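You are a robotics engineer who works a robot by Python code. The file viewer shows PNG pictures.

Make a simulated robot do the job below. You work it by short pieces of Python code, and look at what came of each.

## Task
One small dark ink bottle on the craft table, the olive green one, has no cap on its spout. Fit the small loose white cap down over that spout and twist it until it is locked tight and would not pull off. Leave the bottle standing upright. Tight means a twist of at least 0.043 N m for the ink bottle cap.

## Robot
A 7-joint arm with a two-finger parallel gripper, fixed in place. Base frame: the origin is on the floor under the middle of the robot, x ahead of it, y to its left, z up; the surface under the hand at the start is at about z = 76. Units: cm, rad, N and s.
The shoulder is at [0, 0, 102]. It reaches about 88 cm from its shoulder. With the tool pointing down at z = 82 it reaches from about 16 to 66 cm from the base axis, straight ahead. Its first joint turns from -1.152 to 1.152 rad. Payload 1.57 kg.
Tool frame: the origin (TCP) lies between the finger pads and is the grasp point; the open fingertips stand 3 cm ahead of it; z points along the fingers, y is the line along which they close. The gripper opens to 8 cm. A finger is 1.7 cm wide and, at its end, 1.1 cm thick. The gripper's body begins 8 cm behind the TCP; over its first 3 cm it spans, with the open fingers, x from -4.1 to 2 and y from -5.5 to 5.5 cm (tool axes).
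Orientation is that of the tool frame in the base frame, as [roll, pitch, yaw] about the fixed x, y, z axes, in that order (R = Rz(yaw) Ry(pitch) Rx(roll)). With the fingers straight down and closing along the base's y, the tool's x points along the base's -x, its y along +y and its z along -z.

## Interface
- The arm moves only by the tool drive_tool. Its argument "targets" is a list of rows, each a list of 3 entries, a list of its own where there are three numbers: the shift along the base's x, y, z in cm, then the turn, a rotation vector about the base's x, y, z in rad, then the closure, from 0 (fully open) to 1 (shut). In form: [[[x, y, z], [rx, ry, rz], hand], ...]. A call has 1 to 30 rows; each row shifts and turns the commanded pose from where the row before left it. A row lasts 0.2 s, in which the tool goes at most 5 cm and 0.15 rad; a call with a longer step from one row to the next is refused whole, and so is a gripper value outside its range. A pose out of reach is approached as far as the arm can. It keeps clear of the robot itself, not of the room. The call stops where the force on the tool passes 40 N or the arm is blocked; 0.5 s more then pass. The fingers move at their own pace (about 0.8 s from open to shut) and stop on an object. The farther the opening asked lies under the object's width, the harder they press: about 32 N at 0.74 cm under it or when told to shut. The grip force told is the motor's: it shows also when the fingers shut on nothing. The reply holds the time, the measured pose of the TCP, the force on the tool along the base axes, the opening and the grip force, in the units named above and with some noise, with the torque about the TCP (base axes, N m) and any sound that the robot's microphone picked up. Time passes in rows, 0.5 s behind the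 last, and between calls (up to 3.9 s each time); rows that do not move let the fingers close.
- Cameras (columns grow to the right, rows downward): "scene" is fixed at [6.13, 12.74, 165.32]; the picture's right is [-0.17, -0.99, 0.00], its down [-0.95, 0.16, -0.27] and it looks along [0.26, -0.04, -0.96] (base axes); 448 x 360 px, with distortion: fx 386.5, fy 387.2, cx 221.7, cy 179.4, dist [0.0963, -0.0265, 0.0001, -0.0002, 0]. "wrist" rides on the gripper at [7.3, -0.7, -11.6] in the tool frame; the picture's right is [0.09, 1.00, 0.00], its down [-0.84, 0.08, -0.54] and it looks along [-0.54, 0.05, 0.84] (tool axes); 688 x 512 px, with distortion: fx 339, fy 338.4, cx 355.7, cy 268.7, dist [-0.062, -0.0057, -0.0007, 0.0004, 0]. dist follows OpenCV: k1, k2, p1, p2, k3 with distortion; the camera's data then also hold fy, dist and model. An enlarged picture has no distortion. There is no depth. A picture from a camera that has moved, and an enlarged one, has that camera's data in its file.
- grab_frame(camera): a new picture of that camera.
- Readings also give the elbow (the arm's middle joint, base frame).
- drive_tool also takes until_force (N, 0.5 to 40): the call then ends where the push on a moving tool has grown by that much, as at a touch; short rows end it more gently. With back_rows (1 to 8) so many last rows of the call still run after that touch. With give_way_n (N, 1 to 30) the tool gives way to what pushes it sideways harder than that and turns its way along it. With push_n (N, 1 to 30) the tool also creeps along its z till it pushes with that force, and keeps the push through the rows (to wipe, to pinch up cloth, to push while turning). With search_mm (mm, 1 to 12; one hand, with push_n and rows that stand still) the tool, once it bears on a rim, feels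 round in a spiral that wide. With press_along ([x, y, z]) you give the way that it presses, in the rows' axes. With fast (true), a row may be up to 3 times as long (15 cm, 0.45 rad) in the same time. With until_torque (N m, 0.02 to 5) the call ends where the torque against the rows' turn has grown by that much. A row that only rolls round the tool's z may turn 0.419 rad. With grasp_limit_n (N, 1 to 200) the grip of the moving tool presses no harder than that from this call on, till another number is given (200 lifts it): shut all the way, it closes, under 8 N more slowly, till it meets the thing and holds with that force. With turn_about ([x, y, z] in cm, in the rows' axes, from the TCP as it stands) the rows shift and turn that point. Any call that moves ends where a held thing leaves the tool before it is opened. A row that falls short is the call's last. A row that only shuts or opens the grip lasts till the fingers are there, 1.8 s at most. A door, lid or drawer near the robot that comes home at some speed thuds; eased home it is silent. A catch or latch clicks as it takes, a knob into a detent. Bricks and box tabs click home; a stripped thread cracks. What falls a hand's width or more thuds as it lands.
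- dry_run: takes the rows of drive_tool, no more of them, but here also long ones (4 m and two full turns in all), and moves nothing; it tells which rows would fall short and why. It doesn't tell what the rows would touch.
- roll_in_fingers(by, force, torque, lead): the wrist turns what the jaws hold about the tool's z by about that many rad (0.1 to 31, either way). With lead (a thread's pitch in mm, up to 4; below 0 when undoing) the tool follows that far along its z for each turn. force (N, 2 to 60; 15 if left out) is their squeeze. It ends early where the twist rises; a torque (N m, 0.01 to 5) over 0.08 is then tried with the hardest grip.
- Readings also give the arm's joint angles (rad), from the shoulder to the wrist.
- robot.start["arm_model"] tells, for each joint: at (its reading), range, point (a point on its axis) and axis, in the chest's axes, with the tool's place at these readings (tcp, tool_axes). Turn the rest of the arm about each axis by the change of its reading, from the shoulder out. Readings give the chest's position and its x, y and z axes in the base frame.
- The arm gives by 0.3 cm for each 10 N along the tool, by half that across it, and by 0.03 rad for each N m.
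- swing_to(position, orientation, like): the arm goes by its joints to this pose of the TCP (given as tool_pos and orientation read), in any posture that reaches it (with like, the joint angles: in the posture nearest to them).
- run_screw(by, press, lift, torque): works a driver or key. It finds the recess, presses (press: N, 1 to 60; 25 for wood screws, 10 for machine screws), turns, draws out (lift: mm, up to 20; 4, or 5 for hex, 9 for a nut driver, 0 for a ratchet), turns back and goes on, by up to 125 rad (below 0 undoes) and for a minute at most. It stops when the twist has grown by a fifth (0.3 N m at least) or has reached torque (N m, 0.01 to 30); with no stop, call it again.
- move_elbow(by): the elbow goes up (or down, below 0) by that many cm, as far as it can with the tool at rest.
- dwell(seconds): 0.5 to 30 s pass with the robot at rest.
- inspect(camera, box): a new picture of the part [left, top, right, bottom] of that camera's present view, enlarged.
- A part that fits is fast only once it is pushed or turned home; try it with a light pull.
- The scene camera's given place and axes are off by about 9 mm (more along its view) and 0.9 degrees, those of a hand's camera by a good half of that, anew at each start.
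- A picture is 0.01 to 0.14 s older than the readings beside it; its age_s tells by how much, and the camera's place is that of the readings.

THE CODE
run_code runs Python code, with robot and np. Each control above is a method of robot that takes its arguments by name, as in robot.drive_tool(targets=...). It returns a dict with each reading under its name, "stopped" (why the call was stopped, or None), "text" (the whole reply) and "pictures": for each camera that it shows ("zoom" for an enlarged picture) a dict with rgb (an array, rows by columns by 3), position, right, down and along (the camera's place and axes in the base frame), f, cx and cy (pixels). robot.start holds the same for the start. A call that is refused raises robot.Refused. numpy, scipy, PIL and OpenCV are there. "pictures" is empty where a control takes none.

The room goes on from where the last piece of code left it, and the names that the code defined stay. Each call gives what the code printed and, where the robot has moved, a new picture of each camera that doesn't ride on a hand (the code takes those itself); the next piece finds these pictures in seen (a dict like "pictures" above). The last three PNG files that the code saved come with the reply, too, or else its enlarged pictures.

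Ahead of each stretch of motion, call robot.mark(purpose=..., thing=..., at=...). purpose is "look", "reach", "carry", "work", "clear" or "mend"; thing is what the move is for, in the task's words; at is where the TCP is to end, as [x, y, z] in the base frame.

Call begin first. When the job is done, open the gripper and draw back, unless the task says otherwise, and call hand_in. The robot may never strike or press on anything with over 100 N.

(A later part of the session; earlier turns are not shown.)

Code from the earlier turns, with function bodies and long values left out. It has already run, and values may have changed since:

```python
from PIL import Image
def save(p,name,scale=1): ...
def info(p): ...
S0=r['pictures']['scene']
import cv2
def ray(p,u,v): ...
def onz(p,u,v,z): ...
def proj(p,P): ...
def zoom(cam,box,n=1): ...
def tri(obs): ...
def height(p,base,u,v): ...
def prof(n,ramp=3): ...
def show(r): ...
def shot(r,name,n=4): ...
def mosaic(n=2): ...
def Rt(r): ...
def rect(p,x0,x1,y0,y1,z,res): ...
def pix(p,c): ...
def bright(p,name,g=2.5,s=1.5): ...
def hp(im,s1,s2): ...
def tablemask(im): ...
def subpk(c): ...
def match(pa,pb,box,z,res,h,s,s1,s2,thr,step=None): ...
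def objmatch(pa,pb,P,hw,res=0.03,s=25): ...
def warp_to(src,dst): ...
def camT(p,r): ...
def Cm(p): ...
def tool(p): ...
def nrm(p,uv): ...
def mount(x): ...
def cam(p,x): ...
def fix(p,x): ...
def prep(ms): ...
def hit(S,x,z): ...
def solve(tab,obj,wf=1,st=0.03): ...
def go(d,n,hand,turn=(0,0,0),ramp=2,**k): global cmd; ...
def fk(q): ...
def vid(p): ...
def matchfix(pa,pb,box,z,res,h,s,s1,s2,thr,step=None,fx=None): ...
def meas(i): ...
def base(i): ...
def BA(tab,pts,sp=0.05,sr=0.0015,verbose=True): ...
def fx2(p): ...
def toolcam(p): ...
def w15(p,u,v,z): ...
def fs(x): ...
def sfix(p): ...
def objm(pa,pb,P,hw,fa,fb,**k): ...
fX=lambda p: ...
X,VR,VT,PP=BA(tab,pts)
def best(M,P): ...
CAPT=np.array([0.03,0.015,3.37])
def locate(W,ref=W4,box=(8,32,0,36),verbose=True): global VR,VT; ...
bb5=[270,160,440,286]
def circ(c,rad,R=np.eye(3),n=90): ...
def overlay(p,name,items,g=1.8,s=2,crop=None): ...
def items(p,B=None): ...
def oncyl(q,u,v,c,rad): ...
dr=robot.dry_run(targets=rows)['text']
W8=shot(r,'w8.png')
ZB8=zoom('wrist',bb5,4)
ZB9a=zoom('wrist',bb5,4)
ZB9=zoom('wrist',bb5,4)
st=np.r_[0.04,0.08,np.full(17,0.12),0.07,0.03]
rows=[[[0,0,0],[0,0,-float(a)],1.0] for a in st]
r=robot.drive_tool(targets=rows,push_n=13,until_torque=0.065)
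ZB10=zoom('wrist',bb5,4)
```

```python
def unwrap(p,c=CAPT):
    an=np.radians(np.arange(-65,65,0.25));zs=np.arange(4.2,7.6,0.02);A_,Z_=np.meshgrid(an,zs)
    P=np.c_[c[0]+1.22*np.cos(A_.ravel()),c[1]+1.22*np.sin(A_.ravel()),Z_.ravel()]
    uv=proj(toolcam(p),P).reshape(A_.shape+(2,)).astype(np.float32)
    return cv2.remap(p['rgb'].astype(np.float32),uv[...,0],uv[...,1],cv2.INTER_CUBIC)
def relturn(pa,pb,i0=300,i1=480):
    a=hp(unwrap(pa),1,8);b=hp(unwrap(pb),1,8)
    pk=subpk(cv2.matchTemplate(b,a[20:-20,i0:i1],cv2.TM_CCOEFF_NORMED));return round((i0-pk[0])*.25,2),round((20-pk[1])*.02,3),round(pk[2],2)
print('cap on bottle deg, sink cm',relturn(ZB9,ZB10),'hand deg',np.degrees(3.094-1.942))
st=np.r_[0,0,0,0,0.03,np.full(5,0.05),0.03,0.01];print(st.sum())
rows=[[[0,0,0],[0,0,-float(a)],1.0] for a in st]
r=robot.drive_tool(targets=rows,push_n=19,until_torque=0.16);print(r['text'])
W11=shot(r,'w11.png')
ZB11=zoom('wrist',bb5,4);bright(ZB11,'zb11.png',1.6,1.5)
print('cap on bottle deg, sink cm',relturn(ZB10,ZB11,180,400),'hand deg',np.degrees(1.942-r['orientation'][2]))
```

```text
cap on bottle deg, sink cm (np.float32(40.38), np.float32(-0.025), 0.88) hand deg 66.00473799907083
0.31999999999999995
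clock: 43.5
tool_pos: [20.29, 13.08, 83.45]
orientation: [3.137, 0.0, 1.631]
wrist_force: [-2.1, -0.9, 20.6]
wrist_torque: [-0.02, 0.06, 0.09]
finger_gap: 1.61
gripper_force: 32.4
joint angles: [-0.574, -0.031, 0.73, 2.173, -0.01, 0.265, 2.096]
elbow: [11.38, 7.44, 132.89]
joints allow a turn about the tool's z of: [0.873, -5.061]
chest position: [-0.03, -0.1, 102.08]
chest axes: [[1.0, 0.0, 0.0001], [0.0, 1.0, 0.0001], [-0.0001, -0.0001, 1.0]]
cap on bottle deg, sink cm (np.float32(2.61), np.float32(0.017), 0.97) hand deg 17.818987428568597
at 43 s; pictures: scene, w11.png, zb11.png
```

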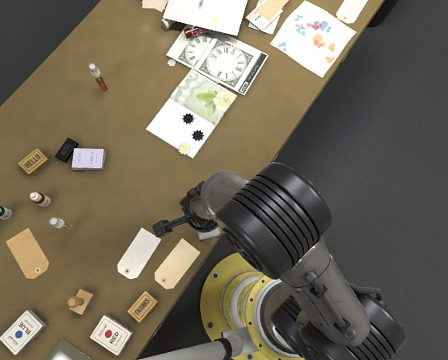

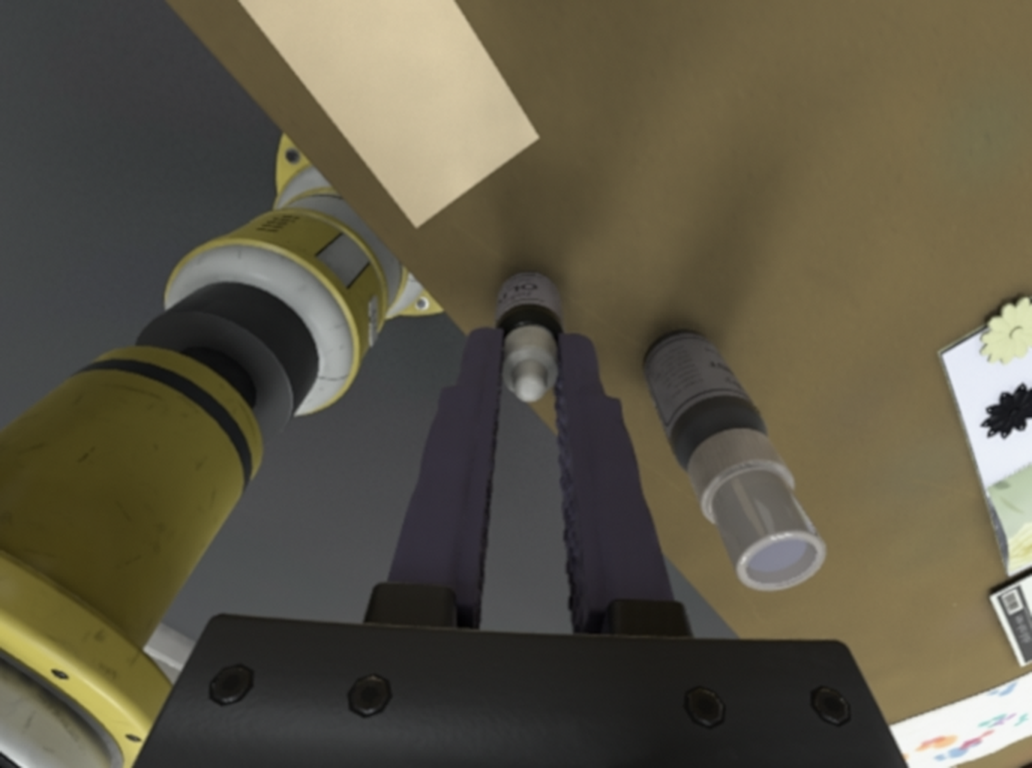

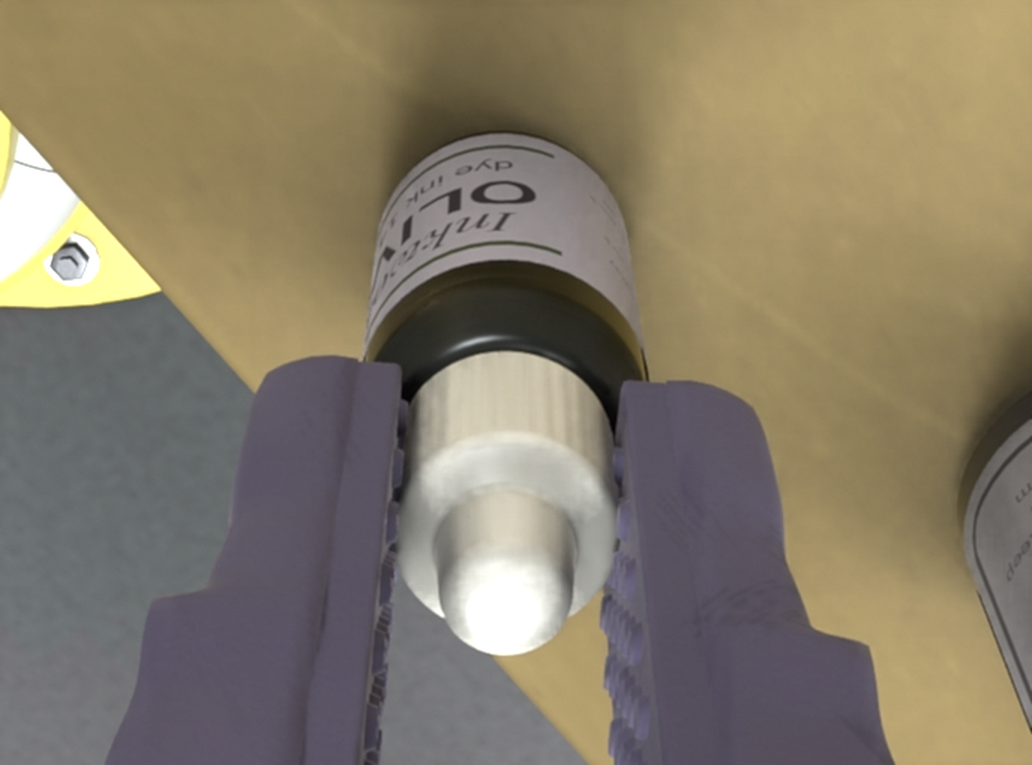

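```python
dz=[0.2,0.3,0.3,0.25,0.15,0.1,0.05,0,0,0,0];dr_=[0,0,0,0,0.05,0.13,0.148,0.148,0.148,0.14,0.07]
rows=[[[0,0,a],[0,0,b],1.0] for a,b in zip(dz,dr_)]
robot.mark(purpose='work',thing='small loose white cap',at=[20.15,13.0,84.2])
r=robot.drive_tool(targets=rows);print(r['text'])
W12=shot(r,'w12.png')
ZB12=zoom('wrist',bb5,4);bright(ZB12,'zb12.png',1.6,1.5)
print('cap on bottle deg, sink cm',relturn(ZB11,ZB12,180,400))
```

```text
clock: 46.0
tool_pos: [20.16, 12.78, 84.15]
orientation: [3.141, -0.002, 2.46]
wrist_force: [0.2, 0.3, -0.6]
wrist_torque: [-0.01, 0.01, 0.03]
finger_gap: 1.61
gripper_force: 31.9
joint angles: [-0.567, -0.045, 0.71, 2.185, 0.009, 0.293, 1.243]
elbow: [10.96, 7.02, 133.48]
joints allow a turn about the tool's z of: [1.745, -4.189]
chest position: [-0.02, -0.09, 102.08]
chest axes: [[1.0, 0.0, 0.0], [0.0, 1.0, 0.0], [0.0, 0.0, 1.0]]
cap on bottle deg, sink cm (np.float32(-1.47), np.float32(-0.013), 0.97)
at 46 s; pictures: scene, w12.png, zb12.png
```

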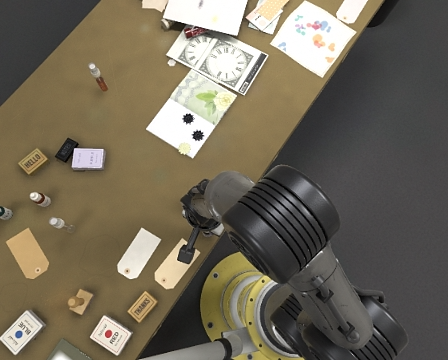

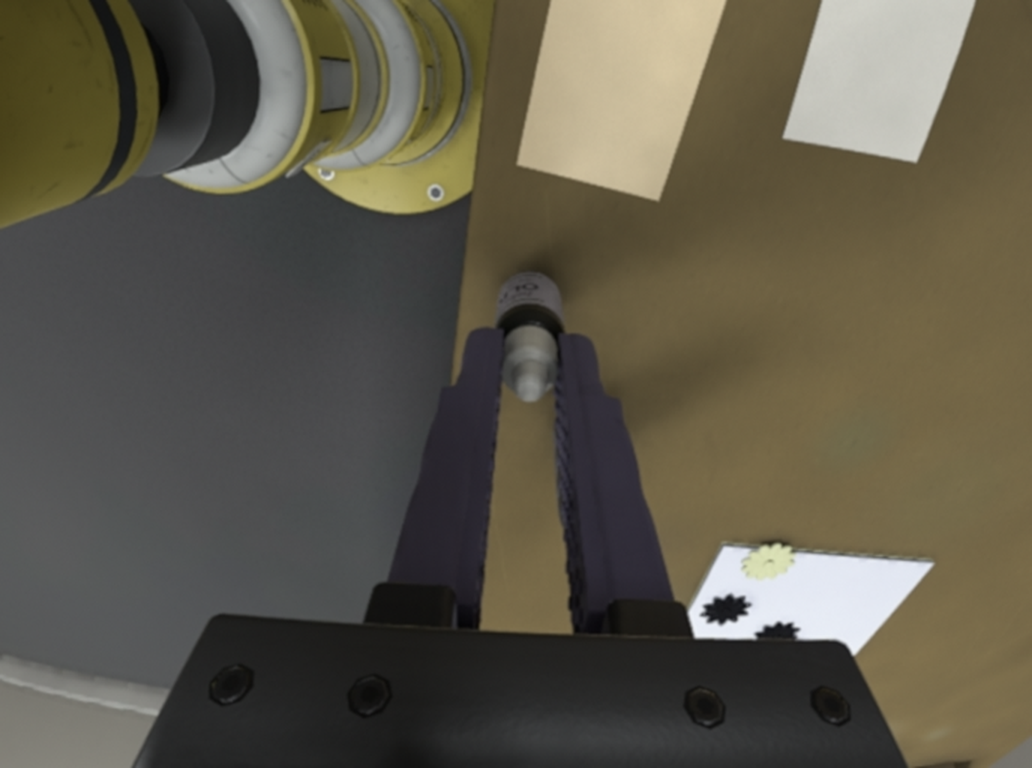

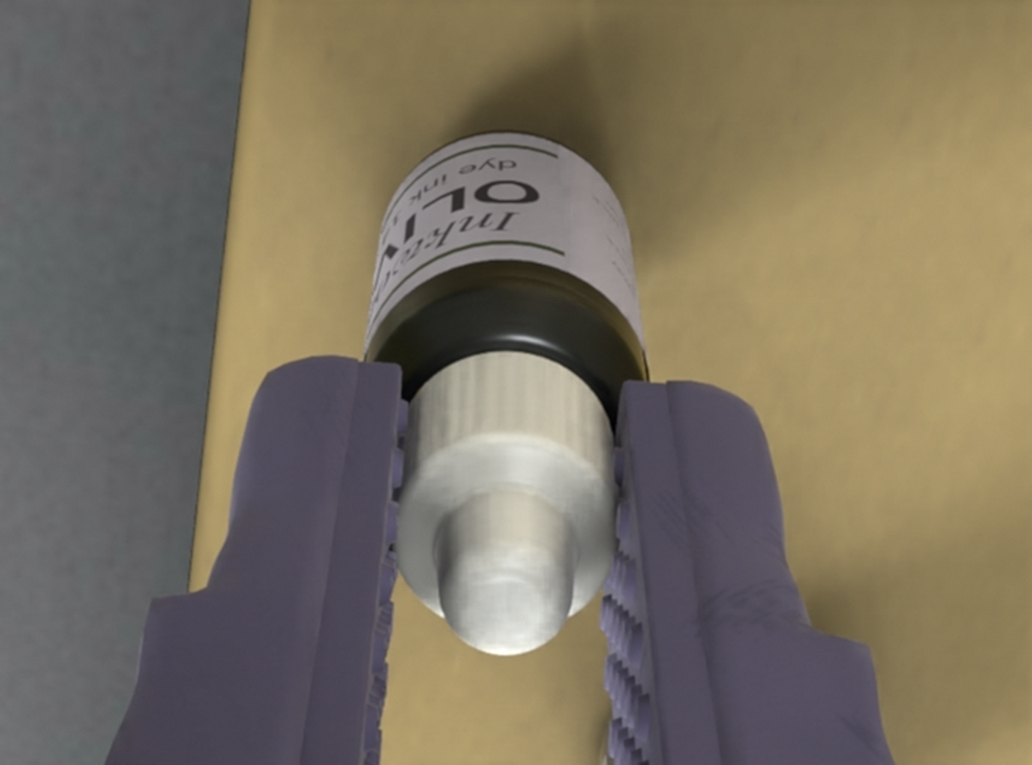

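```python
robot.mark(purpose='carry',thing='olive green ink bottle',at=[20.15,12.8,83.53])
rows=[[[0,0,-a],[0,0,0],1.0] for a in (0.1,0.16,0.16,0.12,0.08,0.06,0.04)]
r=robot.drive_tool(targets=rows,until_force=2.5);print(r['text'])
ZB13=zoom('wrist',bb5,3);bright(ZB13,'zb13.png',1.6,1.5)
```

```text
clock: 48.3
tool_pos: [20.13, 12.84, 83.56]
orientation: [3.141, -0.002, 2.46]
wrist_force: [0.0, -0.3, 0.0]
wrist_torque: [0.0, 0.0, 0.01]
finger_gap: 1.61
gripper_force: 31.8
joint angles: [-0.565, -0.031, 0.726, 2.178, 0.005, 0.269, 1.241]
elbow: [11.42, 7.11, 132.86]
joints allow a turn about the tool's z of: [1.745, -4.189]
chest position: [-0.02, -0.09, 102.08]
chest axes: [[1.0, 0.0, 0.0], [0.0, 1.0, 0.0], [0.0, 0.0, 1.0]]
stopped in row 7: the force on the tool changed by as much as was asked; the commanded pose now lies on the row's line, as far along as the tool got
at 48 s; pictures: scene, zb13.png
```

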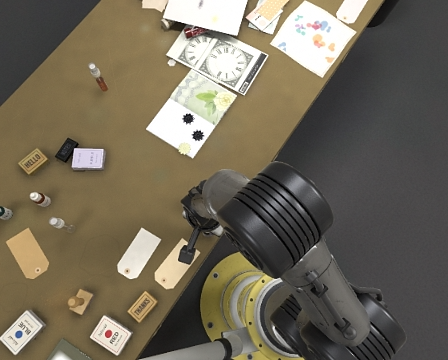

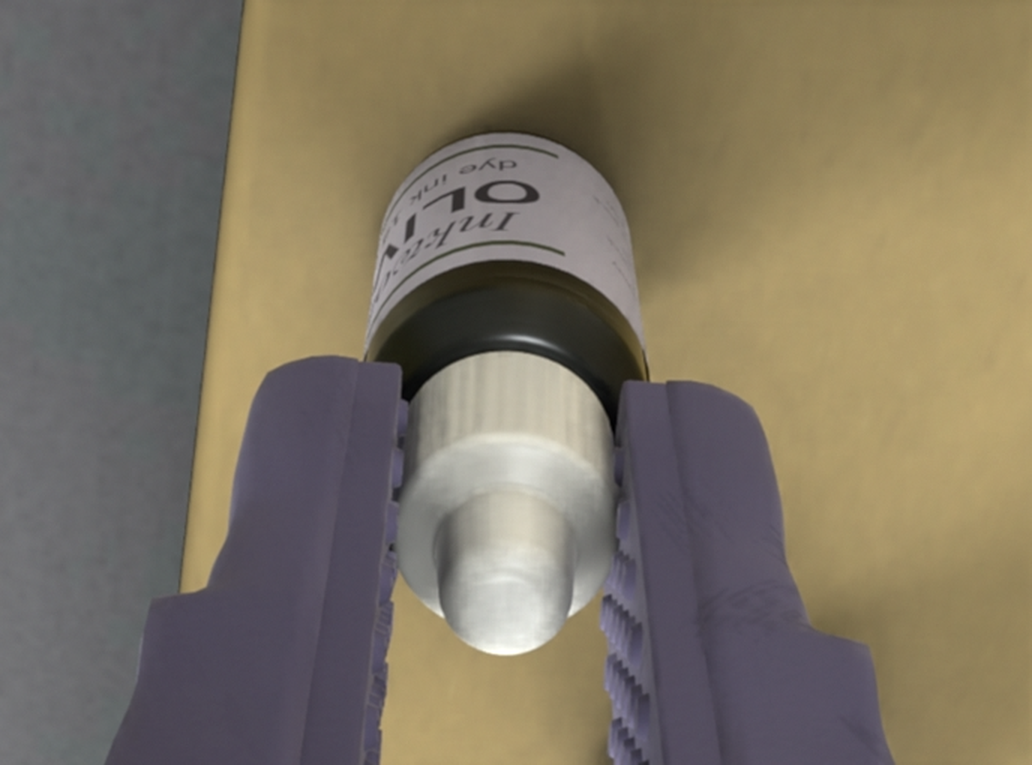

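```python
robot.mark(purpose='clear',thing='olive green ink bottle',at=[20.13,12.84,97.5])
w=prof(8,3);hs=[0.55,0.55,0.5,0.35,0.2,0.05,0,0]
rows=[[[0,0,0],[0,0,0],0.55]]+[[[0,0,float(14*a)],[0,0,0],h] for a,h in zip(w,hs)]
dr=robot.dry_run(targets=rows)['text'];print(dr);assert 'every row' in dr
r=robot.drive_tool(targets=rows);print(r['text'])
W14=shot(r,'w14.png')
u,v=proj(fix(W14,X),[20.13,12.84,79.5])[0]
ZB14=zoom('wrist',[int(u-55),int(v-41),int(u+55),int(v+41)],3);bright(ZB14,'zb14.png',1.3,1.3)
S1=robot.grab_frame(camera='scene')['pictures']['scene']
Image.fromarray(np.hstack([S0['rgb'],S1['rgb']])).resize((1568,630),Image.LANCZOS).save('s1.png')
```

```text
every row is in reach
clock: 50.8
tool_pos: [20.02, 12.85, 97.56]
orientation: [3.136, -0.001, 2.46]
wrist_force: [-0.2, -0.4, 0.0]
wrist_torque: [0.01, 0.02, -0.02]
finger_gap: 7.97
gripper_force: 0.1
joint angles: [-0.571, -0.265, 0.415, 2.187, 0.002, 0.798, 1.251]
elbow: [0.67, 0.42, 137.77]
joints allow a turn about the tool's z of: [1.745, -4.189]
chest position: [-0.02, -0.09, 102.08]
chest axes: [[1.0, 0.0, 0.0], [0.0, 1.0, 0.0], [0.0, 0.0, 1.0]]
at 51 s; pictures: scene, w14.png, zb14.png, s1.png
```

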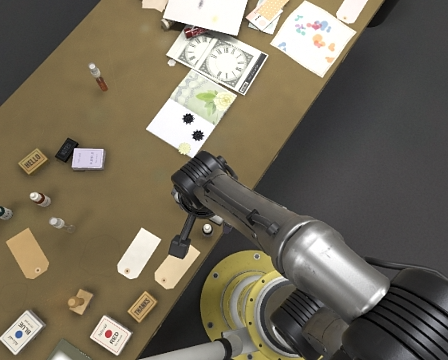

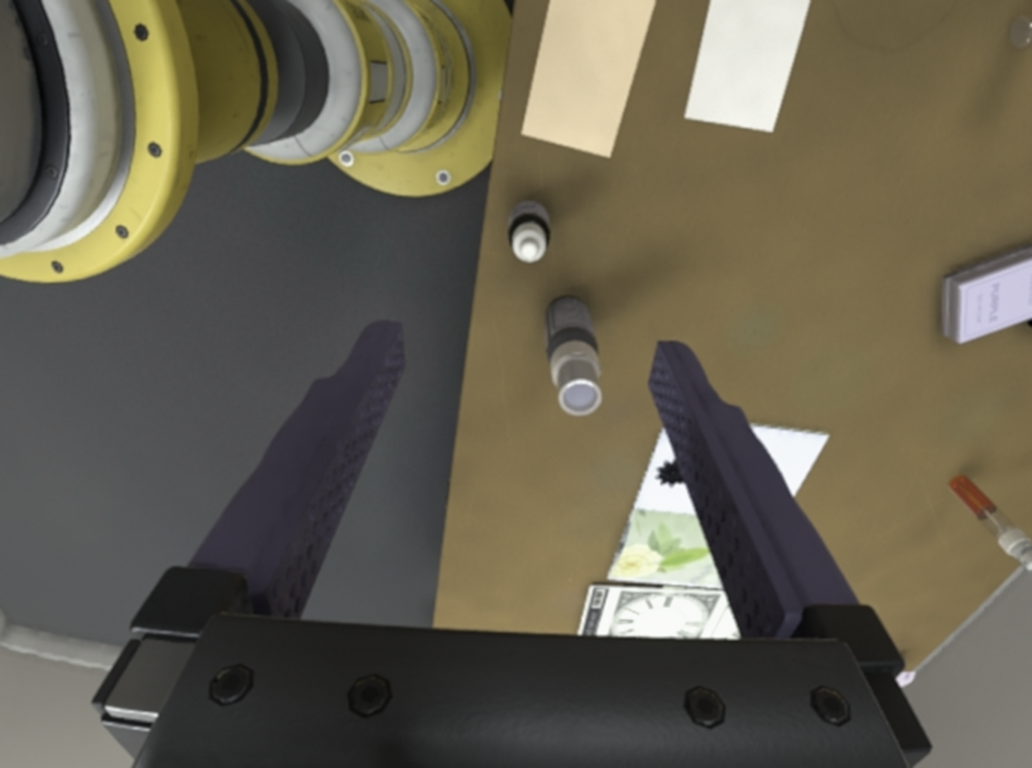

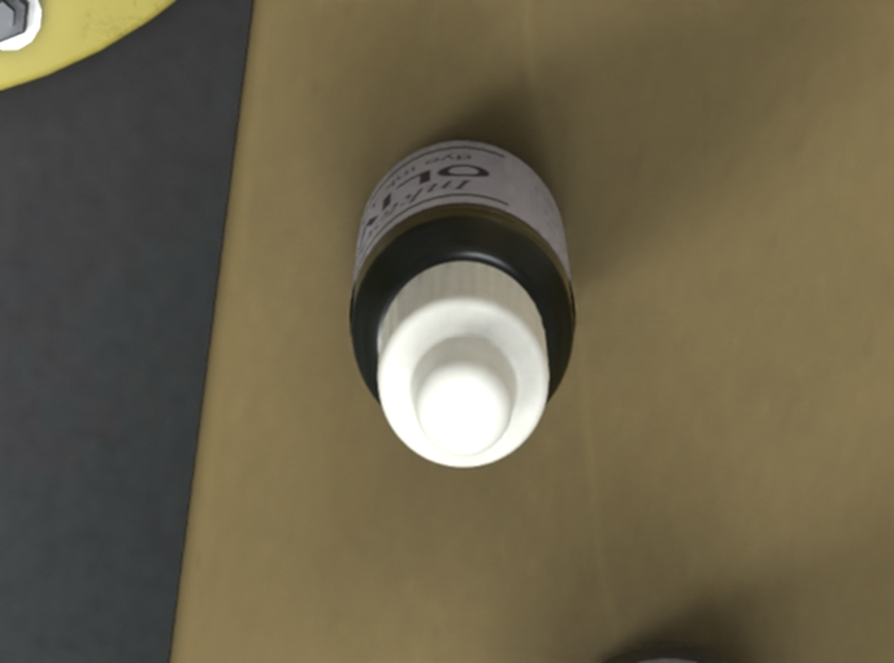

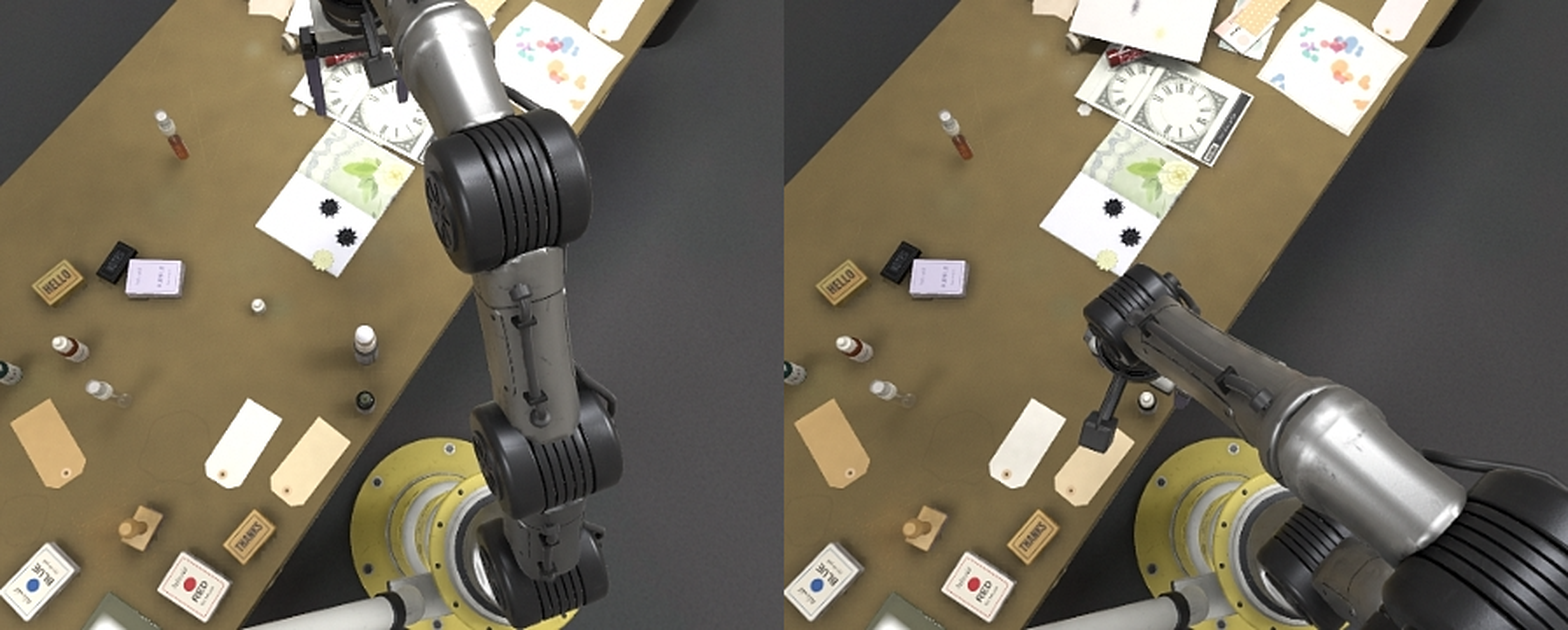

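Request:
hand_in()

```text
Handed in.
```

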